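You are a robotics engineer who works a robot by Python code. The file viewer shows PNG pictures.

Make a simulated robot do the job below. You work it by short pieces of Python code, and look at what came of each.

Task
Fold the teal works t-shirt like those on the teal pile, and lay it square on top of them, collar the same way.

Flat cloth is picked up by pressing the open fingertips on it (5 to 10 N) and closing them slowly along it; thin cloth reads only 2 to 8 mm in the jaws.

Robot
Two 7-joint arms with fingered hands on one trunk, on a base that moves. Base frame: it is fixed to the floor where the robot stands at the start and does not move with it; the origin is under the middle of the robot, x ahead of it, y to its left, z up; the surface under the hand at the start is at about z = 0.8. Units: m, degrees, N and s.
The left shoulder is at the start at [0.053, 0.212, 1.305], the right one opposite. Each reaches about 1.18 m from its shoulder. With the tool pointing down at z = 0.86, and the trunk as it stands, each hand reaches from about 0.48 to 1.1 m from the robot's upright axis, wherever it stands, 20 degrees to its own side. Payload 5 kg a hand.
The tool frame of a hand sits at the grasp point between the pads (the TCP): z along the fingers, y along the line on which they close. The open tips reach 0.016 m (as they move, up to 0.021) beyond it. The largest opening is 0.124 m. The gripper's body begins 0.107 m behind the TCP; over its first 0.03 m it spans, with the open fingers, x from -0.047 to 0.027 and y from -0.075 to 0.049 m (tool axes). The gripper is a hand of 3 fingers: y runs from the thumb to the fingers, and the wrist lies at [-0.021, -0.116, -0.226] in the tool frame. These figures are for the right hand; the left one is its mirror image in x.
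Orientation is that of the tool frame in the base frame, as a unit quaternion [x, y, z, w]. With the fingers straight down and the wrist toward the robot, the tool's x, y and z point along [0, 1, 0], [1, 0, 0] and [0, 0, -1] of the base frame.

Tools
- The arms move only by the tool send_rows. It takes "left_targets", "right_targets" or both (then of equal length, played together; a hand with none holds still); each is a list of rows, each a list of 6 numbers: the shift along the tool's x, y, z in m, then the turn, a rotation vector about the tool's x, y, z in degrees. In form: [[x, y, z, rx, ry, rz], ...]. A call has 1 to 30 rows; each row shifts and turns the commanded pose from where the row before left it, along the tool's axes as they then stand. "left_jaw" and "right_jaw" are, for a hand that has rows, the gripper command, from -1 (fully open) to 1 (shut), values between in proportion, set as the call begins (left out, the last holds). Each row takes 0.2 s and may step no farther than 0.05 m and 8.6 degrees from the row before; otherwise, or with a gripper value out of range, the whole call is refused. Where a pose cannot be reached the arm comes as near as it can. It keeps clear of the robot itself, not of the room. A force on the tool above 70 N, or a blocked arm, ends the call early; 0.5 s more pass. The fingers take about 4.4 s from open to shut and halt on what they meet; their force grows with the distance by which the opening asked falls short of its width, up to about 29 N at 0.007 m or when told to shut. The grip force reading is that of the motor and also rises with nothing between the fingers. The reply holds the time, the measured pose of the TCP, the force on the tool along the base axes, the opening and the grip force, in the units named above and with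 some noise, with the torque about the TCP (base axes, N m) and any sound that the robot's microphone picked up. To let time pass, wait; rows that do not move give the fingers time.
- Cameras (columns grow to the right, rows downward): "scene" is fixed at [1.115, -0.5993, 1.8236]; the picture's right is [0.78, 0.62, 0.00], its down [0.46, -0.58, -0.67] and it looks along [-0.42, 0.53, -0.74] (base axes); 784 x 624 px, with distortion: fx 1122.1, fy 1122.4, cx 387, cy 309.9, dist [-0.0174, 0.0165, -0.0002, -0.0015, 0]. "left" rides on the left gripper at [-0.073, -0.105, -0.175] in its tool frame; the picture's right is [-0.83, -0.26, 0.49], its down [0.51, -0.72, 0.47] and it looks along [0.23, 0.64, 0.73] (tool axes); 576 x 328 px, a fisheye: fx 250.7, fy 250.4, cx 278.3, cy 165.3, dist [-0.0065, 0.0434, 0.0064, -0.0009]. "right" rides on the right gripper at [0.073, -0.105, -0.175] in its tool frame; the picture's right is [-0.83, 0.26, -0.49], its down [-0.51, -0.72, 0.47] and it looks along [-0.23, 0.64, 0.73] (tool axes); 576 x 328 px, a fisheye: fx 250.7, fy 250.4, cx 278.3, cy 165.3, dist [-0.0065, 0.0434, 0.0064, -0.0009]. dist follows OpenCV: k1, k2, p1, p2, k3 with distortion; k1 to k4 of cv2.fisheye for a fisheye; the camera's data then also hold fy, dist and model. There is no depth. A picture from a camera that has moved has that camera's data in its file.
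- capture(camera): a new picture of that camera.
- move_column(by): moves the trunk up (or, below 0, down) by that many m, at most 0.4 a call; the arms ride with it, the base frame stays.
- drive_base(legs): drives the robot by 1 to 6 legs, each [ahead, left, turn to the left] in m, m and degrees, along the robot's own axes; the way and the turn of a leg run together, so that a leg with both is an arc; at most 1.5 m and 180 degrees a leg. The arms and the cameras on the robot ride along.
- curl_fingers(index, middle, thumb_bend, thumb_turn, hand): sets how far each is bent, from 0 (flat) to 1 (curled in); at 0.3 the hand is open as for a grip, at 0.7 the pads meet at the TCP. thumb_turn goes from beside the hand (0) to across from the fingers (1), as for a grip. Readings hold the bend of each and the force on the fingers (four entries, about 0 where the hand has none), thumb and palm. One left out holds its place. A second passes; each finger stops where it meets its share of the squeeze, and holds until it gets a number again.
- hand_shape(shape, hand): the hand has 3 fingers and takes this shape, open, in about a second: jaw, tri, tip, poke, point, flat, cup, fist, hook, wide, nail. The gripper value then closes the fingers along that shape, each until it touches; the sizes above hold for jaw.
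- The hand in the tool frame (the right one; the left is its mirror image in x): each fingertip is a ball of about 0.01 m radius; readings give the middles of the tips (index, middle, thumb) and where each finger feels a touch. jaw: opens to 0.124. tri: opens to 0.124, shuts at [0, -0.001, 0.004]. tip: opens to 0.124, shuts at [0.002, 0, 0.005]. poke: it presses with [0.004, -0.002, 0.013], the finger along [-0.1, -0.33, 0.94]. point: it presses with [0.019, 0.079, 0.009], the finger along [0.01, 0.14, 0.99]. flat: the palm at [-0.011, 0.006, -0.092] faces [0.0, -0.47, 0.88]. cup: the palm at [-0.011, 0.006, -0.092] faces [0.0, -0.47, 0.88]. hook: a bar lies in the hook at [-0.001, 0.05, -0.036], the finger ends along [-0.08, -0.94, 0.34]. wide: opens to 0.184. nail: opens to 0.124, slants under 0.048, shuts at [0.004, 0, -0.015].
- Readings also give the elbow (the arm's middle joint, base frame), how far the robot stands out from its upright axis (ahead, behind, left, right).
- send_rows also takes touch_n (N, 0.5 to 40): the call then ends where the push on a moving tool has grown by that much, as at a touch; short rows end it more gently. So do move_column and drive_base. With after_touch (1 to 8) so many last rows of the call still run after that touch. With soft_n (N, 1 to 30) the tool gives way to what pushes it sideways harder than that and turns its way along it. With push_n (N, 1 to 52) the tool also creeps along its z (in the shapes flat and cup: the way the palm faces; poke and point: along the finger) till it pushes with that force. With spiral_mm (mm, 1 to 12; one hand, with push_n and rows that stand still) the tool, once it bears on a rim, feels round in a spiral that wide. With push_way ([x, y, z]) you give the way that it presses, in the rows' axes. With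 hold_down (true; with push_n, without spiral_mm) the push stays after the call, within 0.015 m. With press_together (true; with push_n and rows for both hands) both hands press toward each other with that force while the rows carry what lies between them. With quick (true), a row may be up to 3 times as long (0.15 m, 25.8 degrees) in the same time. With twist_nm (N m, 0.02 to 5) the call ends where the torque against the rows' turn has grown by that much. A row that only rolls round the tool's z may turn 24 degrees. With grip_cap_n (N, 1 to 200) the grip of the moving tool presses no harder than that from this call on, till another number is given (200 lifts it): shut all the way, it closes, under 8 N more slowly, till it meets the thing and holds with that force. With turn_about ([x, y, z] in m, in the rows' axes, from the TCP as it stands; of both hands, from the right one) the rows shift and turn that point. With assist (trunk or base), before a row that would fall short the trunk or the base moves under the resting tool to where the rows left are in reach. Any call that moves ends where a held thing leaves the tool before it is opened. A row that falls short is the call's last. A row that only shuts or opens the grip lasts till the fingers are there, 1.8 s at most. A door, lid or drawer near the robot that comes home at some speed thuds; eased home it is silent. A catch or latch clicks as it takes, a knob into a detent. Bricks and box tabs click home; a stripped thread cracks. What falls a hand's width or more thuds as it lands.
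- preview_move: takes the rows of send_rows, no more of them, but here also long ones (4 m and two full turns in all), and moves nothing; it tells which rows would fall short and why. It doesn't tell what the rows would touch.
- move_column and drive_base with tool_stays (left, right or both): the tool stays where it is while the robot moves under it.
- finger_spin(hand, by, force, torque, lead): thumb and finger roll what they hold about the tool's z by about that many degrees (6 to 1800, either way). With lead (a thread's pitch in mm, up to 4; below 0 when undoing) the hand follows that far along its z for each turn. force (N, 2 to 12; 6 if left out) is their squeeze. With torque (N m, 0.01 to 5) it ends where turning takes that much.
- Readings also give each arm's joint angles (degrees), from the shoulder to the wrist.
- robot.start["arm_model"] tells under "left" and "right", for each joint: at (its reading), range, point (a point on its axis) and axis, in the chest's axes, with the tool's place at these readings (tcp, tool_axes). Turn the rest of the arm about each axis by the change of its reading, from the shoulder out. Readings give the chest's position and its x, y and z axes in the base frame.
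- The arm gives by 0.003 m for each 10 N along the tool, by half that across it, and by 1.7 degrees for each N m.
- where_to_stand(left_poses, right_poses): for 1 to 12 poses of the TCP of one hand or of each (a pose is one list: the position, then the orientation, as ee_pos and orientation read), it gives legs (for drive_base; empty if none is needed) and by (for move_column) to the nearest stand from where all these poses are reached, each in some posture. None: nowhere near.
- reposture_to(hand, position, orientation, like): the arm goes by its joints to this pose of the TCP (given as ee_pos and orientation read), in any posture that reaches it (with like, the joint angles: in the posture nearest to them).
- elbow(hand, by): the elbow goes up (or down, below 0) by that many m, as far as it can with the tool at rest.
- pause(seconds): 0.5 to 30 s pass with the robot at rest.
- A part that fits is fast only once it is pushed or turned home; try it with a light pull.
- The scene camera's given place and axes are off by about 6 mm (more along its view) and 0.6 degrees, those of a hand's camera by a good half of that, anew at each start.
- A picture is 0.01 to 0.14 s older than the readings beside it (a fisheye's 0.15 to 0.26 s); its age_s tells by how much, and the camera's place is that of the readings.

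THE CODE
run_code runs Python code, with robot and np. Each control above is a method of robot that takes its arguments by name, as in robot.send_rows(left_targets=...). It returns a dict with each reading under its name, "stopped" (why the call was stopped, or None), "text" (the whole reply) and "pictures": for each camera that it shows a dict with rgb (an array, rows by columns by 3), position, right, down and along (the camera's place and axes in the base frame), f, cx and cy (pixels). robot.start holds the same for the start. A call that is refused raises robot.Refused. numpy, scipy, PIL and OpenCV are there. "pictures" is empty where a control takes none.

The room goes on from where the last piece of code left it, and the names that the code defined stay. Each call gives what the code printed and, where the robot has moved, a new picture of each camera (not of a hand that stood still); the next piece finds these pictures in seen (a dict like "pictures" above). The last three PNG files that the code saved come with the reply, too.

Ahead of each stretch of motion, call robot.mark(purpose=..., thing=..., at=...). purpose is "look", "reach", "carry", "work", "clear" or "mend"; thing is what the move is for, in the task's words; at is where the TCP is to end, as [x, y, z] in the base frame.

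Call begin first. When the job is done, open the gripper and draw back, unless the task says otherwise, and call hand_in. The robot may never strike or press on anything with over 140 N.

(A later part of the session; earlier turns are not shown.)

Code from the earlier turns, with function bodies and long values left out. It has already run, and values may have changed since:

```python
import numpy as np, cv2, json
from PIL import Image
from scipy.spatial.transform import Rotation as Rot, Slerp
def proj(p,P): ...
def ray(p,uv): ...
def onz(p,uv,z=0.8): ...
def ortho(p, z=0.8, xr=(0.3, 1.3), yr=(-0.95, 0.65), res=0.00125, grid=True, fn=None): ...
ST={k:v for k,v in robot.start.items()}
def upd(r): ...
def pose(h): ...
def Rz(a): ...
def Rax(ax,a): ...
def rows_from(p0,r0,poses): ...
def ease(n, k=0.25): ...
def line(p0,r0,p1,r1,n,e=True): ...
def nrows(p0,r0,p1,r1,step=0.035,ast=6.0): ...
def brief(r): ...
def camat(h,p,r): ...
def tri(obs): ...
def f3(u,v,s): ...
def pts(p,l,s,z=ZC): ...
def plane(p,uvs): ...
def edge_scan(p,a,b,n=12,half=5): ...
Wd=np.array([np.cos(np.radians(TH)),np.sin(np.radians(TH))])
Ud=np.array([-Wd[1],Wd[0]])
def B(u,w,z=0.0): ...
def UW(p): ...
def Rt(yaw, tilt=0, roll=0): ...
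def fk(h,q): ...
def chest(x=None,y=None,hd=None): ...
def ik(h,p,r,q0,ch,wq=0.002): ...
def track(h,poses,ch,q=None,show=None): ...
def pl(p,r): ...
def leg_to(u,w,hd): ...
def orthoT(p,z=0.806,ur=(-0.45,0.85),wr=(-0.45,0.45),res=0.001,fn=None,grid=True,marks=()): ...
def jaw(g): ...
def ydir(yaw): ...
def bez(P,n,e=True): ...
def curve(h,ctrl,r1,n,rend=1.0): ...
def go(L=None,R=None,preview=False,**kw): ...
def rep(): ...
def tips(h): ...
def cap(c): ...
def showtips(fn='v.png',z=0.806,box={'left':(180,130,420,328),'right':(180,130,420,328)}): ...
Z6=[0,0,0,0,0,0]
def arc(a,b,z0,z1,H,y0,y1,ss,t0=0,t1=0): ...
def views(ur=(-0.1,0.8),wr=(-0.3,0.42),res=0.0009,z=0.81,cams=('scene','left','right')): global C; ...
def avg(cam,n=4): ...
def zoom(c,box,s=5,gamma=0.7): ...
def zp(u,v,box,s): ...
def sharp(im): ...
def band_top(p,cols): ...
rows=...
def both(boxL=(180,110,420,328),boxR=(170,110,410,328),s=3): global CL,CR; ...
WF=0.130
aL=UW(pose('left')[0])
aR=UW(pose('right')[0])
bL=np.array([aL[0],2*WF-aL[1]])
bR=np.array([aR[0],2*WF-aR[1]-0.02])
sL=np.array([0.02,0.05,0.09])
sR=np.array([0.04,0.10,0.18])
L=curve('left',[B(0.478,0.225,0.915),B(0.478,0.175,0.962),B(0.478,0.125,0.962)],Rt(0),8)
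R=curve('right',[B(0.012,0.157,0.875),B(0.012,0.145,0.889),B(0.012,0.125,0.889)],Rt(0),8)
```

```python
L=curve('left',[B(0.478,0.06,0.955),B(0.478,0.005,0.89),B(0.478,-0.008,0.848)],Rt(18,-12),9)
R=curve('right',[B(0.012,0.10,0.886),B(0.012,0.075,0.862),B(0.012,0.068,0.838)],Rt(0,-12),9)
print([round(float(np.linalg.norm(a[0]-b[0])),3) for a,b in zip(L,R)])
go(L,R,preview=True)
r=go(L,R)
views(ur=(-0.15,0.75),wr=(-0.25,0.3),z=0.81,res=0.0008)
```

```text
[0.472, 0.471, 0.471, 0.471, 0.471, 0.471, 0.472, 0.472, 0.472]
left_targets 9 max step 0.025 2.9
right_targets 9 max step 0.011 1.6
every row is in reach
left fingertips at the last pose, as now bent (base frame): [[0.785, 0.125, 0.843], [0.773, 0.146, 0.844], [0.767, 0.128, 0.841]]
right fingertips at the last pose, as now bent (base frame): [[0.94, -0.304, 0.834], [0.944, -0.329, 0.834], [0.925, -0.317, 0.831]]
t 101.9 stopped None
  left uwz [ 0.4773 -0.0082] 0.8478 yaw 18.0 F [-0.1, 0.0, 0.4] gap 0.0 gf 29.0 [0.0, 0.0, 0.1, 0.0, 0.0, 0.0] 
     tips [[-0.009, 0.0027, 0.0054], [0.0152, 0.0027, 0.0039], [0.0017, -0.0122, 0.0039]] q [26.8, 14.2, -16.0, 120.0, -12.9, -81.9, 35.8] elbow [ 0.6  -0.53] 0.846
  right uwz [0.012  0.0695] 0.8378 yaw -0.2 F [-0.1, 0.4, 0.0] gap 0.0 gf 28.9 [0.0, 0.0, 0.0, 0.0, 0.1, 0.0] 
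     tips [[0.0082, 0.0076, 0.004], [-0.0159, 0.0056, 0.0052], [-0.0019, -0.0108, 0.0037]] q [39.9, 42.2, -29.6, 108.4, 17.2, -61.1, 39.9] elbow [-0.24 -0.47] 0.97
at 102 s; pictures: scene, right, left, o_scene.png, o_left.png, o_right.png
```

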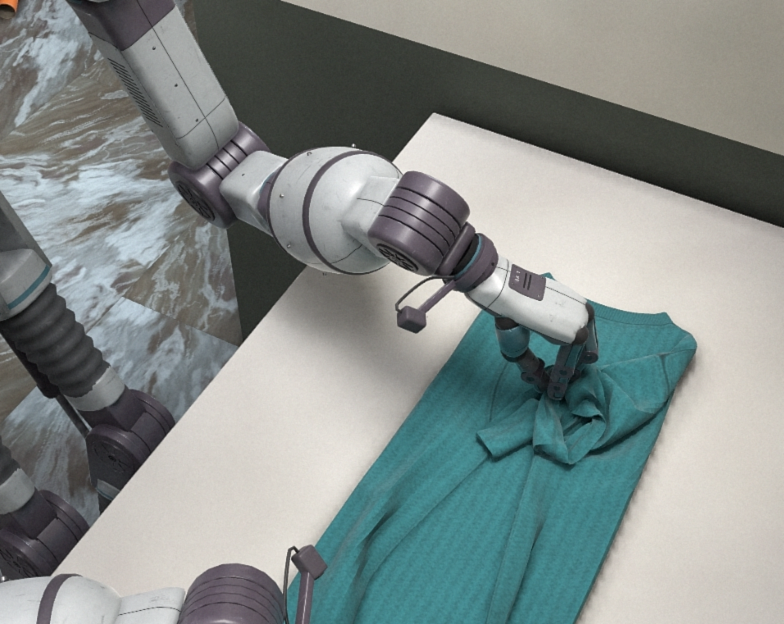

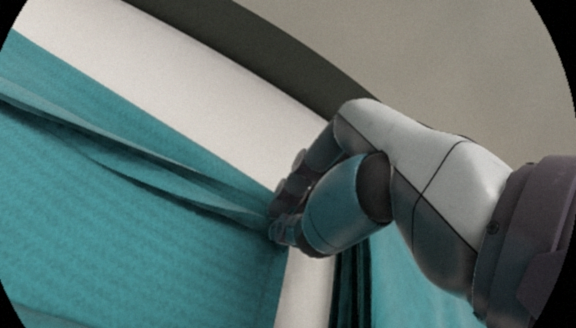

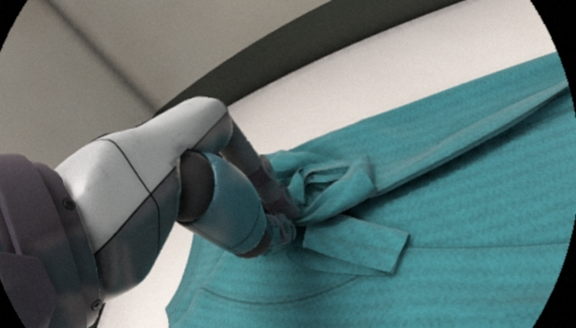

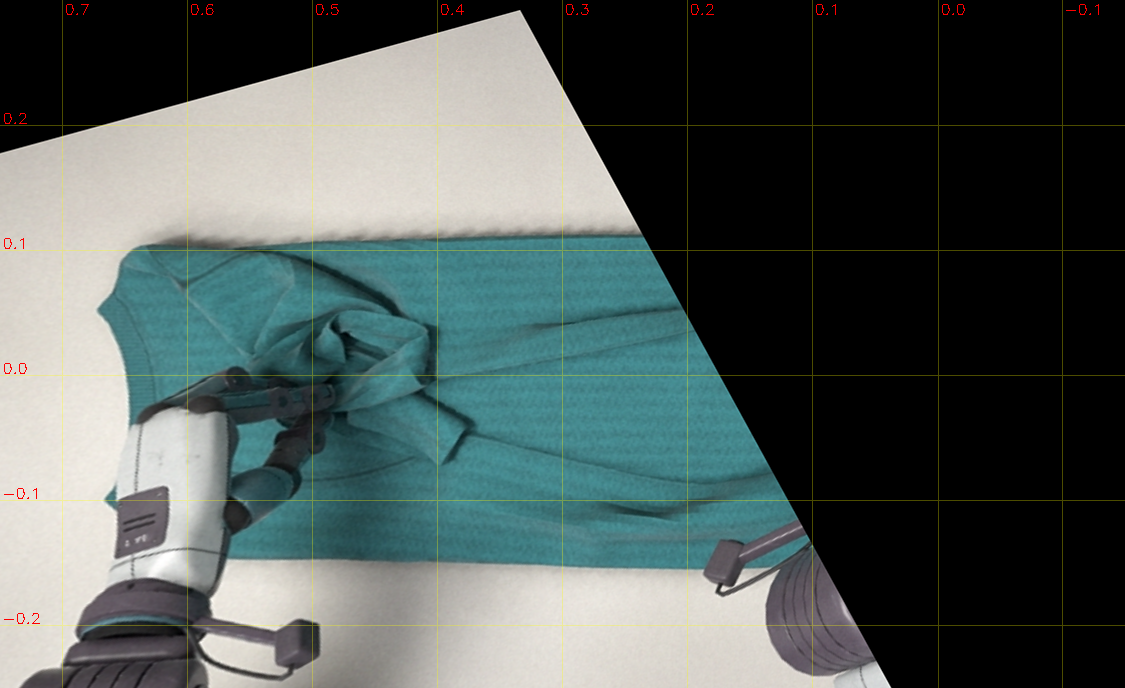

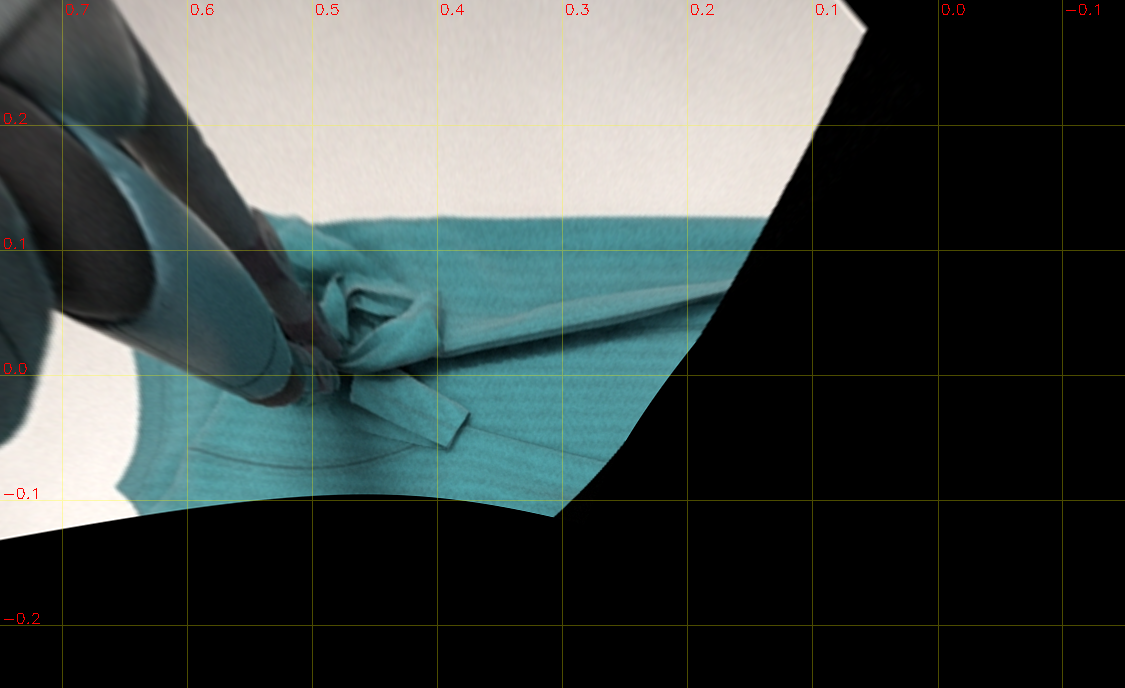

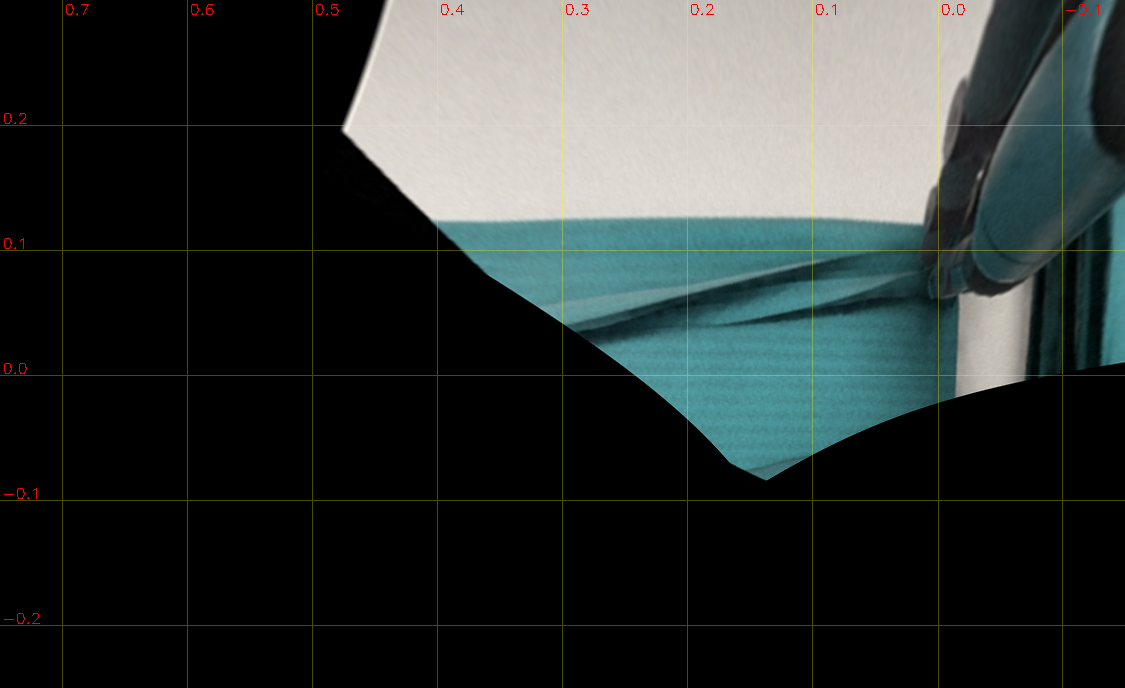

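```python
robot.mark(purpose='clear',thing='teal t-shirt, far side',at=B(0.44,-0.07,0.93).tolist())
L=curve('left',[B(0.472,-0.030,0.845)],Rt(18,-12),6); p,rr=L[-1]
q,s=bez([p,B(0.468,-0.045,0.90),B(0.43,-0.07,0.94)],8); sl=Slerp([0,1],Rot.concatenate([rr,Rt(-10)])); L+=[(a,sl(min(t,1))) for a,t in zip(q,s)]
R=curve('right',[B(0.012,0.046,0.837)],Rt(0,-12),6); p,rr=R[-1]
q,s=bez([p,B(0.012,0.035,0.89),B(0.015,0.04,0.93)],8); sl=Slerp([0,1],Rot.concatenate([rr,Rt(35)])); R+=[(a,sl(min(t,1))) for a,t in zip(q,s)]
r=go(L,R,left_jaw=jaw(0.055),right_jaw=jaw(0.055))
views(ur=(-0.15,0.75),wr=(-0.25,0.25),z=0.81,res=0.0008)
```

```text
t 105.4 stopped None
  left uwz [ 0.4291 -0.07  ] 0.9396 yaw -9.9 F [-0.3, -0.4, 0.0] gap 0.0545 gf 0.1 [0.0, 0.1, 0.0, 0.0, 0.0, 0.0] 
     tips [[-0.0079, 0.0375, 0.0055], [0.0159, 0.0367, 0.005], [-0.0002, -0.0385, 0.0037]] q [35.2, 19.1, -15.1, 129.3, 17.1, -100.0, 17.1] elbow [ 0.64 -0.47] 0.8751
  right uwz [0.0153 0.0388] 0.9297 yaw 35.1 F [0.0, 0.4, 0.3] gap 0.0548 gf 0.1 [0.0, 0.0, 0.0, 0.0, 0.0, 0.1] 
     tips [[0.008, 0.037, 0.005], [-0.0154, 0.0378, 0.0045], [0.0003, -0.0381, 0.0046]] q [55.8, 52.1, -35.8, 106.2, 61.9, -66.4, 0.5] elbow [-0.29 -0.41] 1.07
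at 105 s; pictures: scene, right, left, o_scene.png, o_left.png, o_right.png
```

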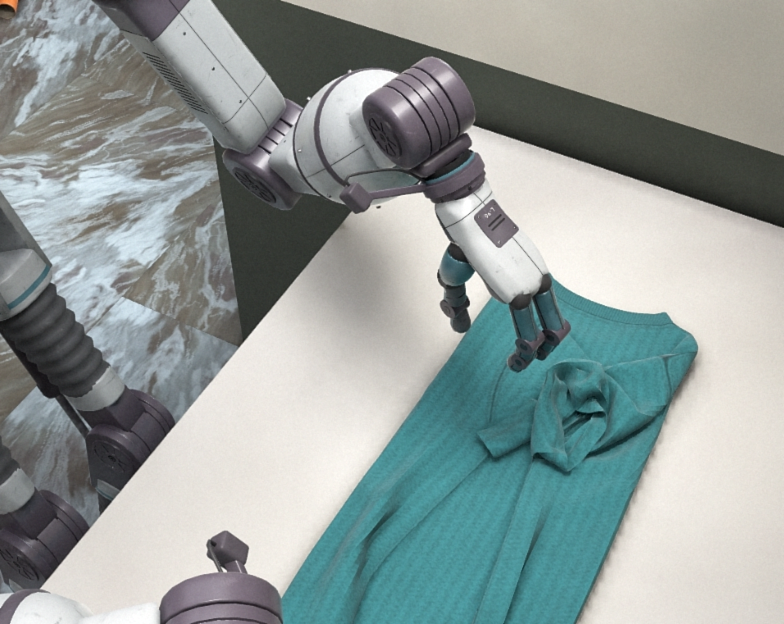

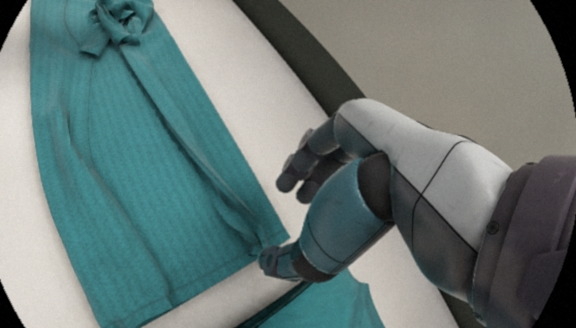

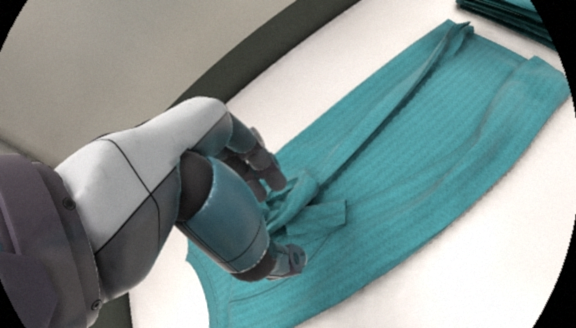

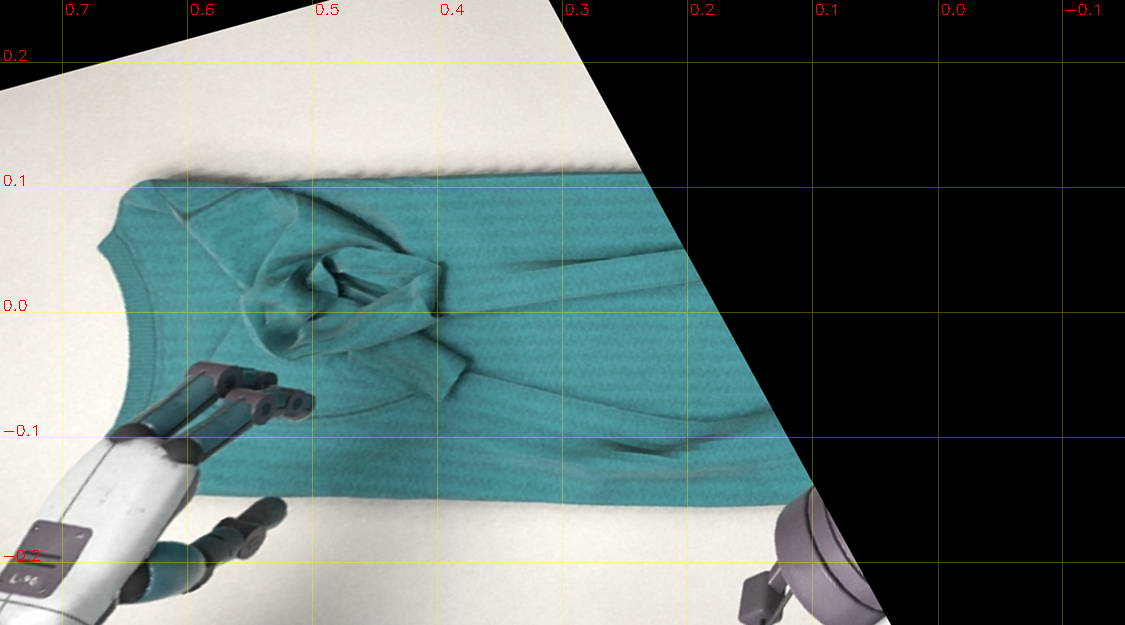

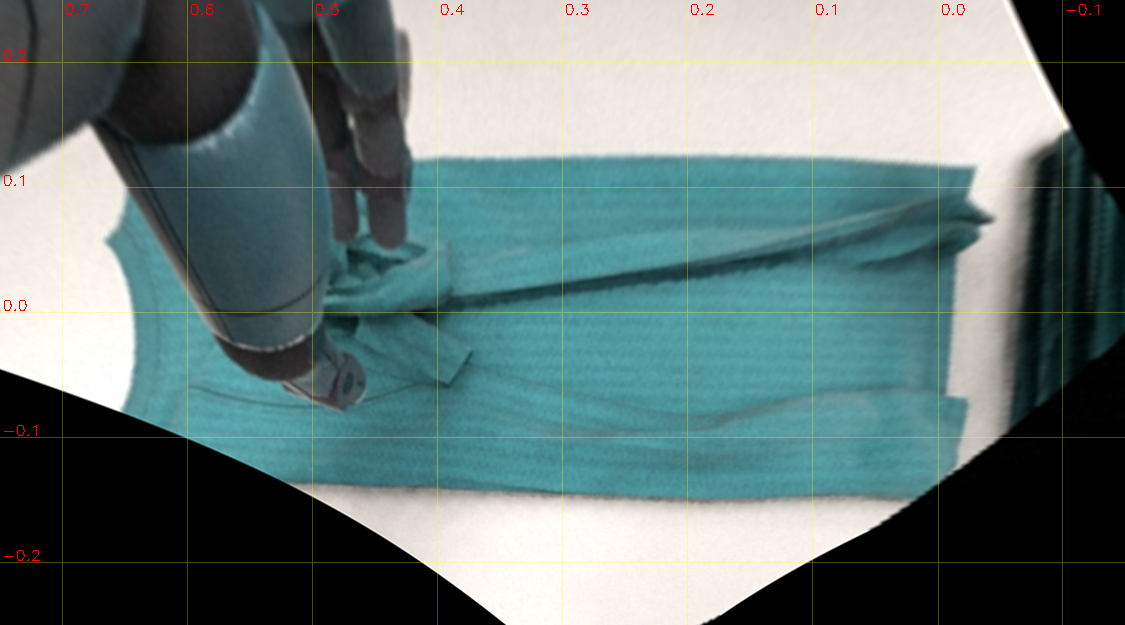

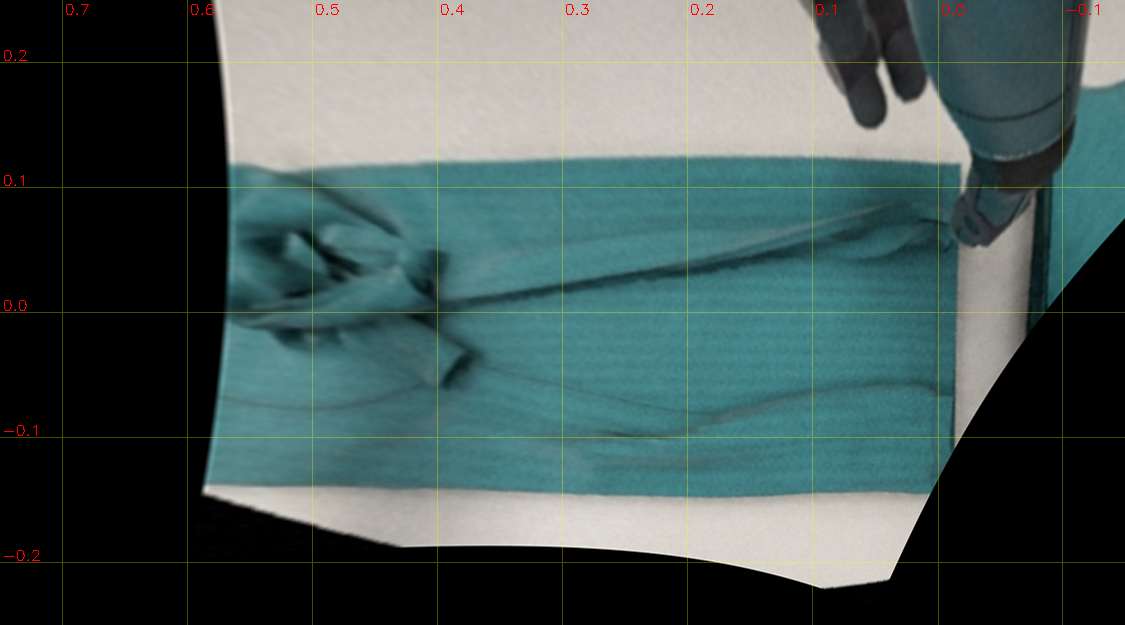

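```python
Cs=avg('scene'); CL=avg('left'); CR=avg('right')
Image.fromarray(zoom(Cs,(460,290,720,500),5)).save('v.png')
Image.fromarray(np.hstack([zoom(CL,(230,140,370,260),6),zoom(CR,(60,0,200,120),6)])).save('v2.png')
```

```text
at 105 s; pictures: v.png, v2.png
```

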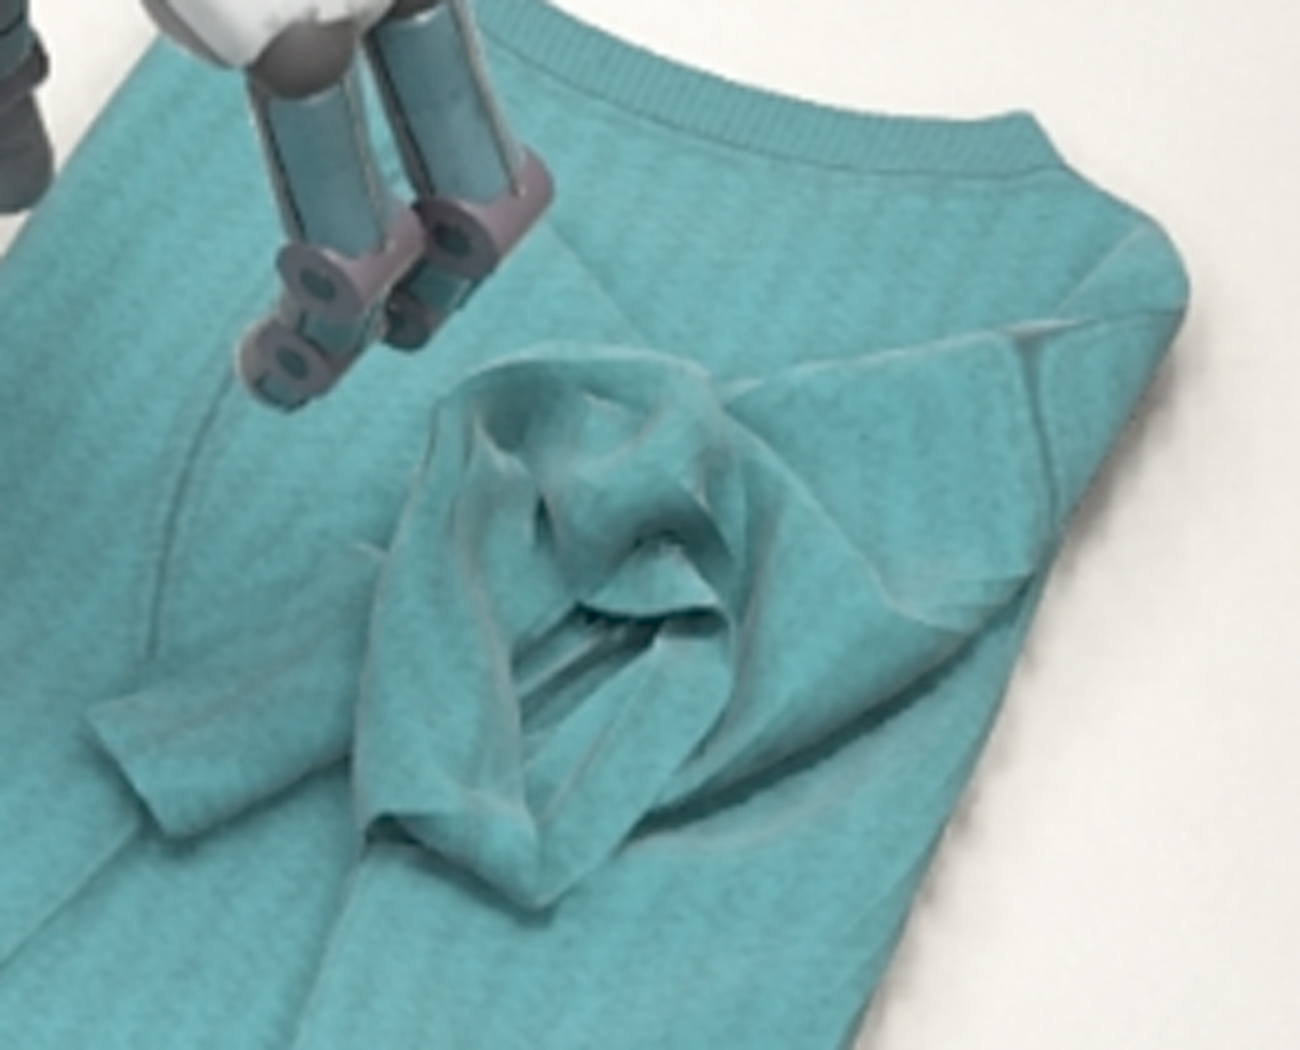

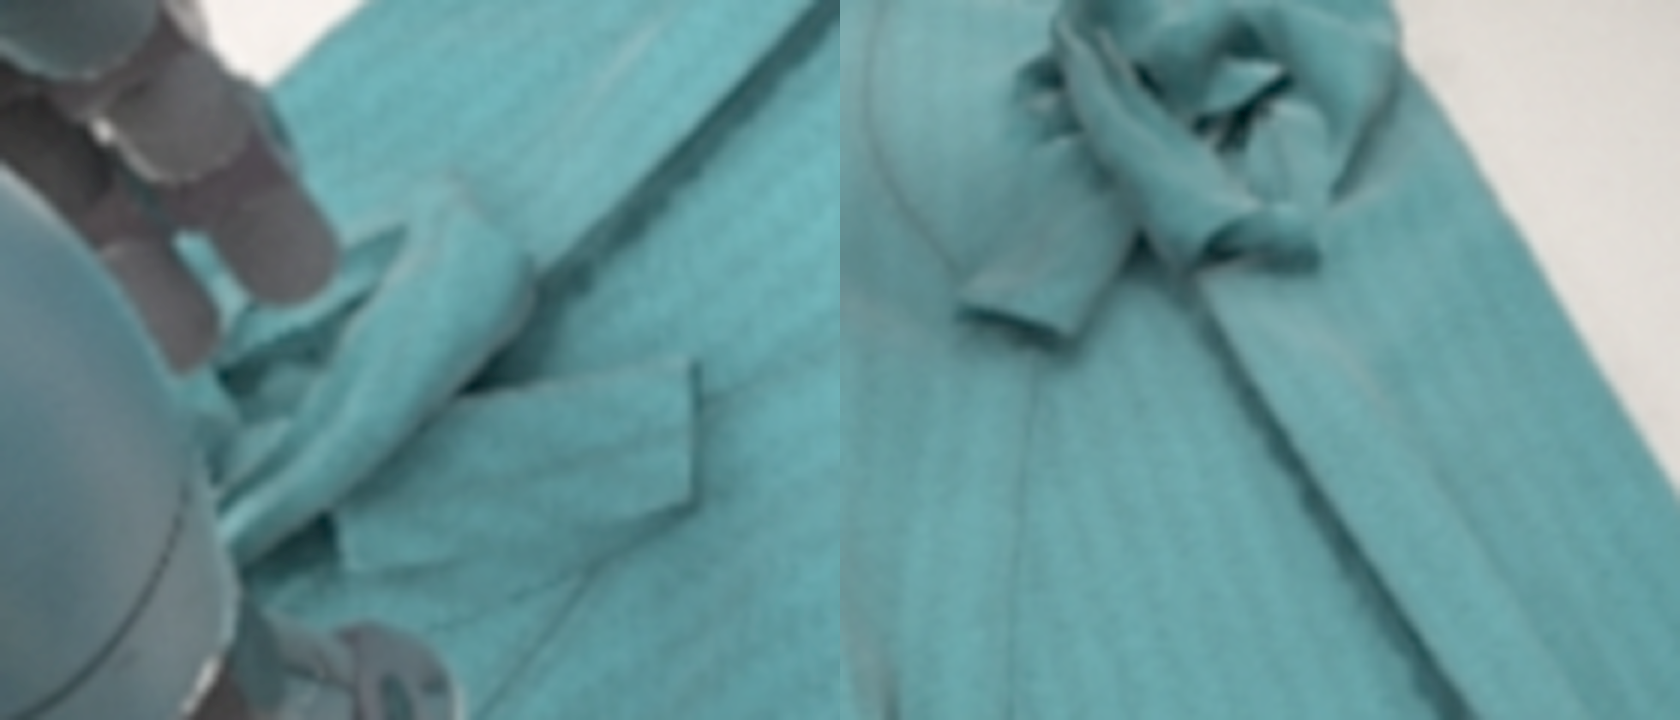

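```python
def fix(s):
    s=dict(s); s['position']=s['position']+np.r_[0.008*Wd-0.003*Ud,0]; return s
Sf=fix(Cs)
def T3(s=None,l=None,r=None):
    o=[]
    if s: o.append((Sf,zp(*s,(460,290),5)))
    if l: o.append((CL,zp(*l,(230,140),6)))
    if r: o.append((CR,zp(r[0]-840,r[1],(60,0),6)))
    X,e=tri(o); print(UW(X).round(3),X[2].round(3),e)
T3(s=(720,608),r=(1283,68))
T3(s=(582,605),r=(1195,105))
T3(s=(540,905),l=(447,178),r=(1318,258))
T3(s=(88,712),l=(695,507),r=(962,305))
T3(s=(175,838),l=(695,357),r=(1070,335))
T3(s=(372,825),l=(533,262),r=(1205,245))
T3(s=(475,425),r=(1095,32))
T3(s=(440,405),r=(1057,25))
T3(s=(525,808),r=(1265,208))
```

```text
[0.473 0.053] 0.834 [array([-0.6, -1.3]), array([0.5, 0.5])]
[0.466 0.023] 0.825 [array([-0.8, -1.6]), array([0.7, 0.6])]
[0.392 0.047] 0.817 [array([ 0.5, -0.6]), array([1. , 0.4]), array([ 0.5, -0.3])]
[ 0.391 -0.061] 0.815 [array([0.5, 0.5]), array([-0.3, -0.5]), array([-0.9,  0. ])]
[ 0.372 -0.032] 0.814 [array([-0.5, -0.7]), array([-0.3, -0.2]), array([0.2, 0.5])]
[0.388 0.008] 0.827 [array([ 0.3, -0.9]), array([-0.6, -0.9]), array([-0.7,  1. ])]
[ 0.482 -0.01 ] 0.847 [array([0.7, 1.3]), array([-0.7, -0.6])]
[ 0.484 -0.02 ] 0.847 [array([0.1, 0.2]), array([-0.1, -0.1])]
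[0.41  0.034] 0.823 [array([-0.4, -1.1]), array([0.4, 0.5])]
at 105 s; pictures: none, as the robot has not moved
```

```python
L=curve('left',[B(0.46,0.02,0.935),B(0.468,0.045,0.875)],Rt(-5),6)
robot.mark(purpose='mend',thing='teal t-shirt, far sleeve',at=B(0.468,0.045,0.831).tolist())
r=go(L,None,left_jaw=jaw(0.036))
CL=avg('left'); im=zoom(CL,(220,130,400,310),6)
T=tips('left'); Tz=T.copy(); Tz[:,2]=0.827
for X,col in [(Tz,(255,0,0)),(np.array([B(0.473,0.053,0.834),B(0.466,0.023,0.825),B(0.392,0.047,0.817)]),(0,0,255))]:
    for a in proj(CL,X): cv2.circle(im,tuple(((a+.5-[220,130])*6).astype(int)),5,col,-1)
Image.fromarray(im).save('v.png')
```

```text
t 107.0 stopped None
  left uwz [0.4686 0.0452] 0.8756 yaw -5.0 F [0.1, -0.4, 0.6] gap 0.0376 gf 0.0 [0.0, 0.0, 0.1, 0.1, 0.1, 0.0] 
     tips [[-0.0083, 0.0274, 0.0042], [0.015, 0.0282, 0.005], [0.0, -0.0295, 0.0036]] q [40.1, 18.2, -14.1, 109.9, 15.4, -87.7, 14.9] elbow [ 0.63 -0.43] 0.8881
  right uwz [0.0151 0.0389] 0.9299 yaw 34.9 F [0.3, 0.3, 0.1] gap 0.0548 gf 0.0 [0.0, 0.0, 0.0, 0.0, 0.0, 0.0] 
     tips [[0.008, 0.037, 0.005], [-0.0154, 0.0378, 0.0045], [0.0003, -0.0381, 0.0046]] q [55.8, 52.1, -35.7, 106.2, 61.9, -66.3, 0.6] elbow [-0.29 -0.41] 1.07
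at 107 s; pictures: scene, left, v.png
```

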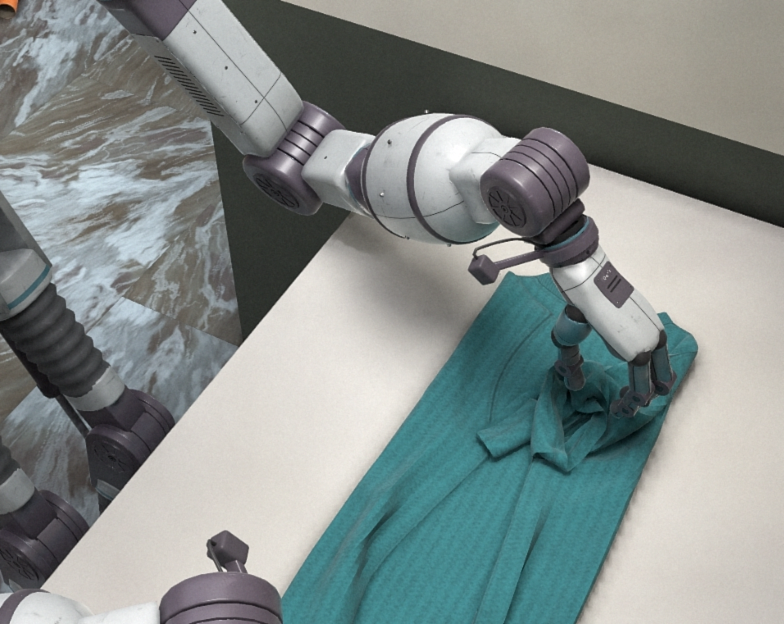

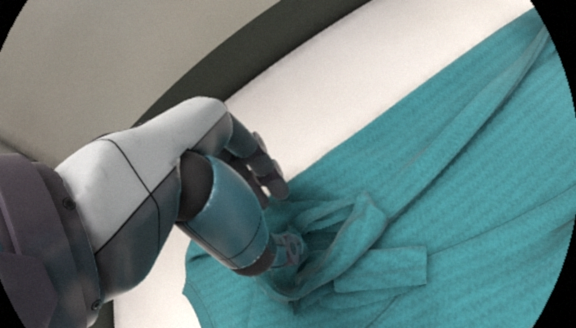

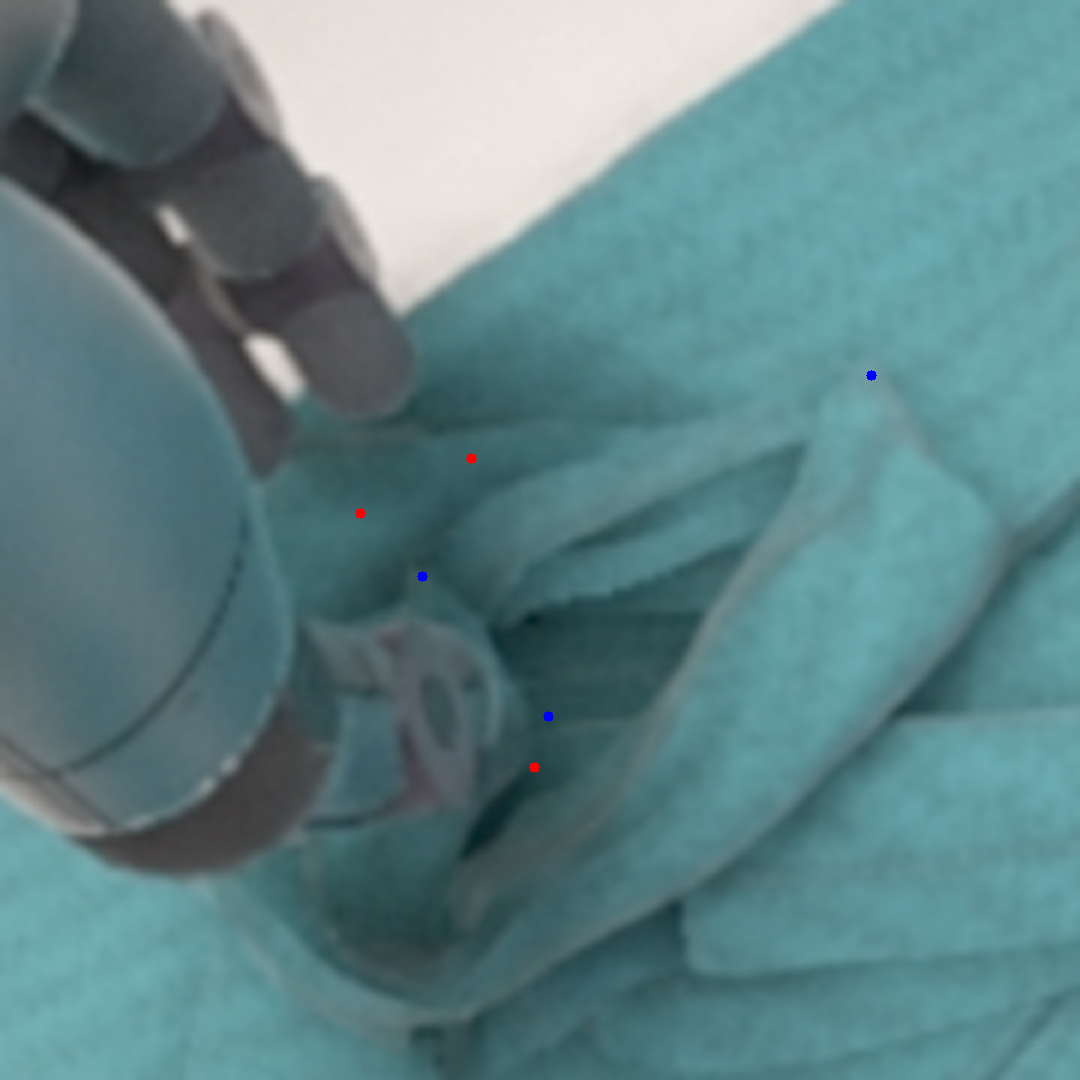

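```python
L=curve('left',[B(0.475,0.029,0.885),B(0.475,0.029,0.868)],Rt(-88),12); p,rr=L[-1]
L+=line(p,rr,B(0.475,0.029,0.835),rr,3)
go(L,None,preview=True)
r=go(L,None)
CL=avg('left'); Image.fromarray(zoom(CL,(220,130,400,310),5)).save('v.png')
Image.fromarray(zoom(avg('scene'),(460,290,720,500),4)).save('v2.png')
```

```text
left_targets 15 max step 0.013 8.4
every row is in reach
left fingertips at the last pose, as now bent (base frame): [[0.812, 0.107, 0.831], [0.835, 0.111, 0.83], [0.808, 0.164, 0.832]]
t 110.3 stopped None
  left uwz [0.4748 0.0283] 0.8342 yaw -88.0 F [0.1, -0.3, 0.4] gap 0.0376 gf 0.0 [0.0, 0.1, 0.0, 0.0, 0.0, 0.1] 
     tips [[-0.0083, 0.0274, 0.0042], [0.015, 0.0282, 0.005], [0.0, -0.0295, 0.0036]] q [51.7, 29.0, -22.7, 87.6, 71.5, -91.1, -63.1] elbow [ 0.71 -0.37] 0.9601
  right uwz [0.0151 0.039 ] 0.9298 yaw 34.9 F [0.0, 0.0, -0.1] gap 0.0548 gf 0.0 [0.1, 0.0, 0.1, 0.0, 0.0, 0.1] 
     tips [[0.008, 0.037, 0.005], [-0.0154, 0.0378, 0.0045], [0.0003, -0.0381, 0.0046]] q [55.8, 52.1, -35.7, 106.2, 61.9, -66.3, 0.6] elbow [-0.29 -0.41] 1.07
at 110 s; pictures: scene, left, v.png, v2.png
```

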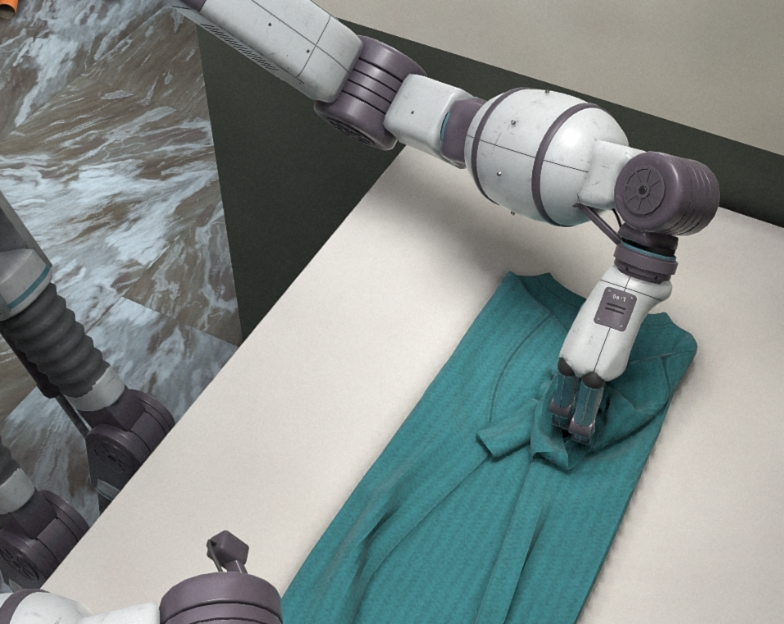

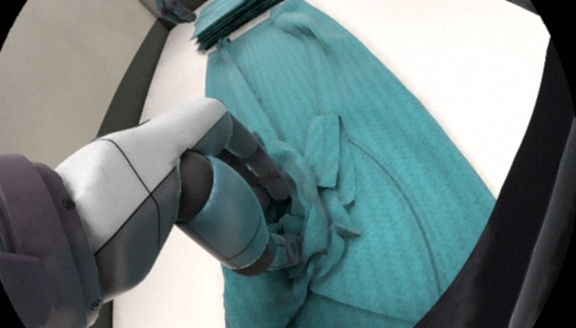

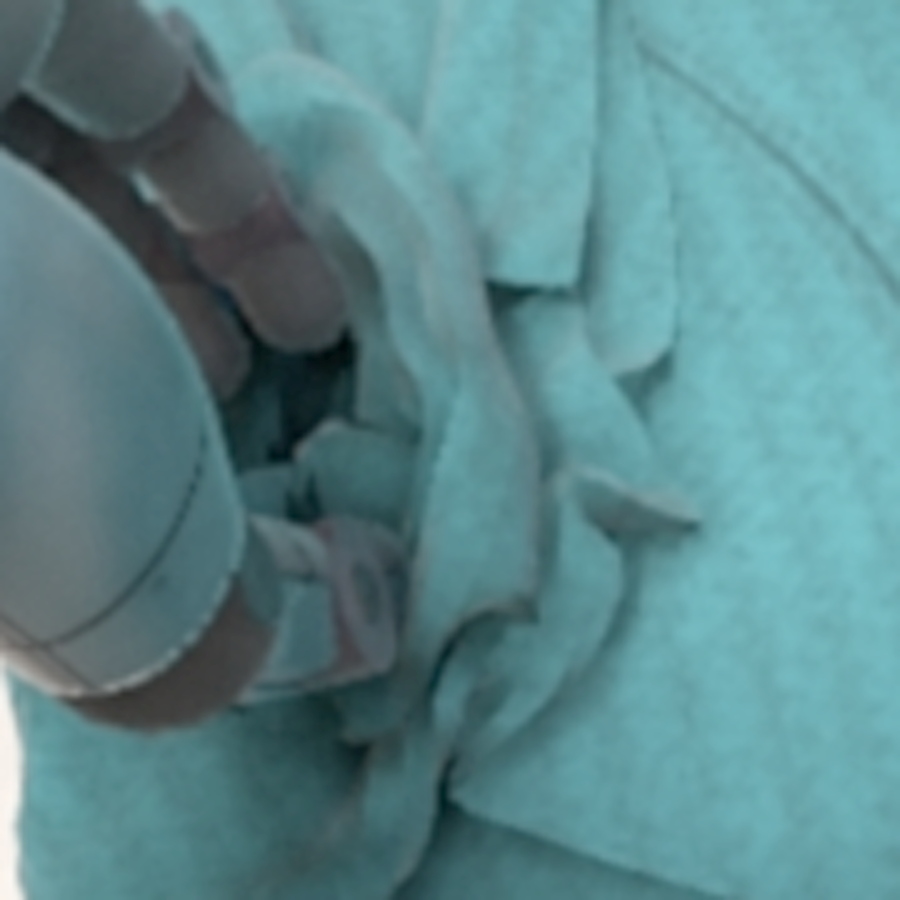

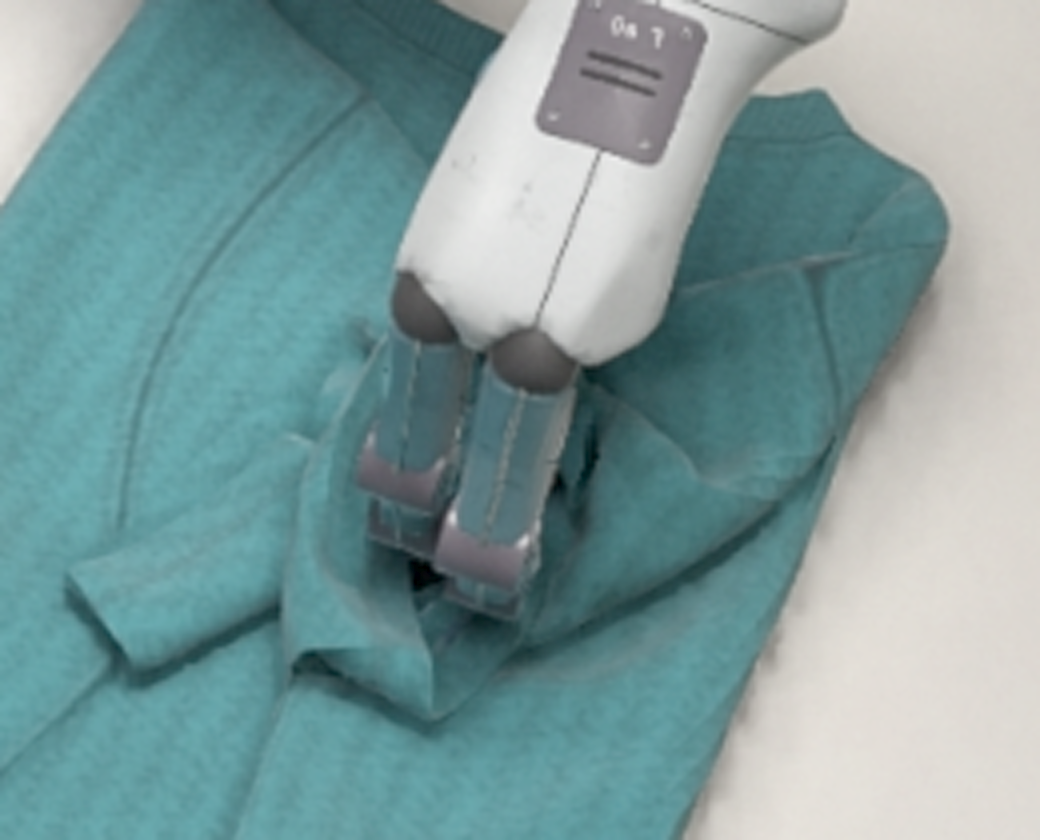

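```python
rows=[[0,-d,0,0,0,0] for d in (0.004,0.003,0.003,0.003,0.002,0.002)]+[Z6]*3
r=upd(robot.send_rows(left_targets=rows,left_jaw=1)); rep()
L=curve('left',[B(0.495,0.03,0.87),B(0.50,0.025,0.905)],Rt(-88),6)
r=go(L,None)
CL=avg('left',3); Image.fromarray(zoom(CL,(200,100,440,328),4)).save('v.png')
Image.fromarray(zoom(avg('scene',3),(460,270,720,500),4)).save('v2.png')
```

```text
t 112.7 stopped None
  left uwz [0.4916 0.0275] 0.8343 yaw -88.0 F [-0.2, -0.5, 0.1] gap 0.0 gf 10.1 [0.0, 0.1, 0.0, 0.0, 0.1, 0.0] 
     tips [[-0.0094, 0.0074, 0.0065], [0.0151, 0.0037, 0.0066], [-0.0004, -0.0115, 0.0055]] q [51.3, 29.6, -21.3, 87.4, 71.8, -91.9, -64.3] elbow [ 0.72 -0.37] 0.96
  right uwz [0.0151 0.0389] 0.9297 yaw 34.9 F [-0.1, 0.2, 0.1] gap 0.0548 gf 0.2 [0.0, 0.0, 0.1, 0.1, 0.1, 0.1] 
     tips [[0.008, 0.037, 0.005], [-0.0154, 0.0378, 0.0045], [0.0003, -0.0381, 0.0046]] q [55.9, 52.2, -35.7, 106.3, 61.9, -66.4, 0.7] elbow [-0.29 -0.41] 1.07
t 114.4 stopped None
  left uwz [0.5004 0.0253] 0.9052 yaw -87.9 F [-0.5, -0.4, -0.3] gap 0.0 gf 28.9 [0.0, 0.1, 0.0, 0.0, 0.0, 0.1] 
     tips [[-0.0095, 0.0077, 0.0056], [0.0173, 0.0004, 0.0028], [-0.0018, -0.0088, 0.0037]] q [54.4, 31.3, -19.7, 91.3, 74.9, -96.7, -59.4] elbow [ 0.73 -0.36] 0.98
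  right uwz [0.0152 0.0388] 0.9296 yaw 34.9 F [0.1, 0.0, 0.0] gap 0.0548 gf 0.0 [0.0, 0.0, 0.1, 0.0, 0.0, 0.0] 
     tips [[0.008, 0.037, 0.005], [-0.0154, 0.0378, 0.0045], [0.0003, -0.0381, 0.0046]] q [55.9, 52.2, -35.7, 106.3, 61.9, -66.4, 0.7] elbow [-0.29 -0.41] 1.07
at 115 s; pictures: scene, left, v.png, v2.png
```

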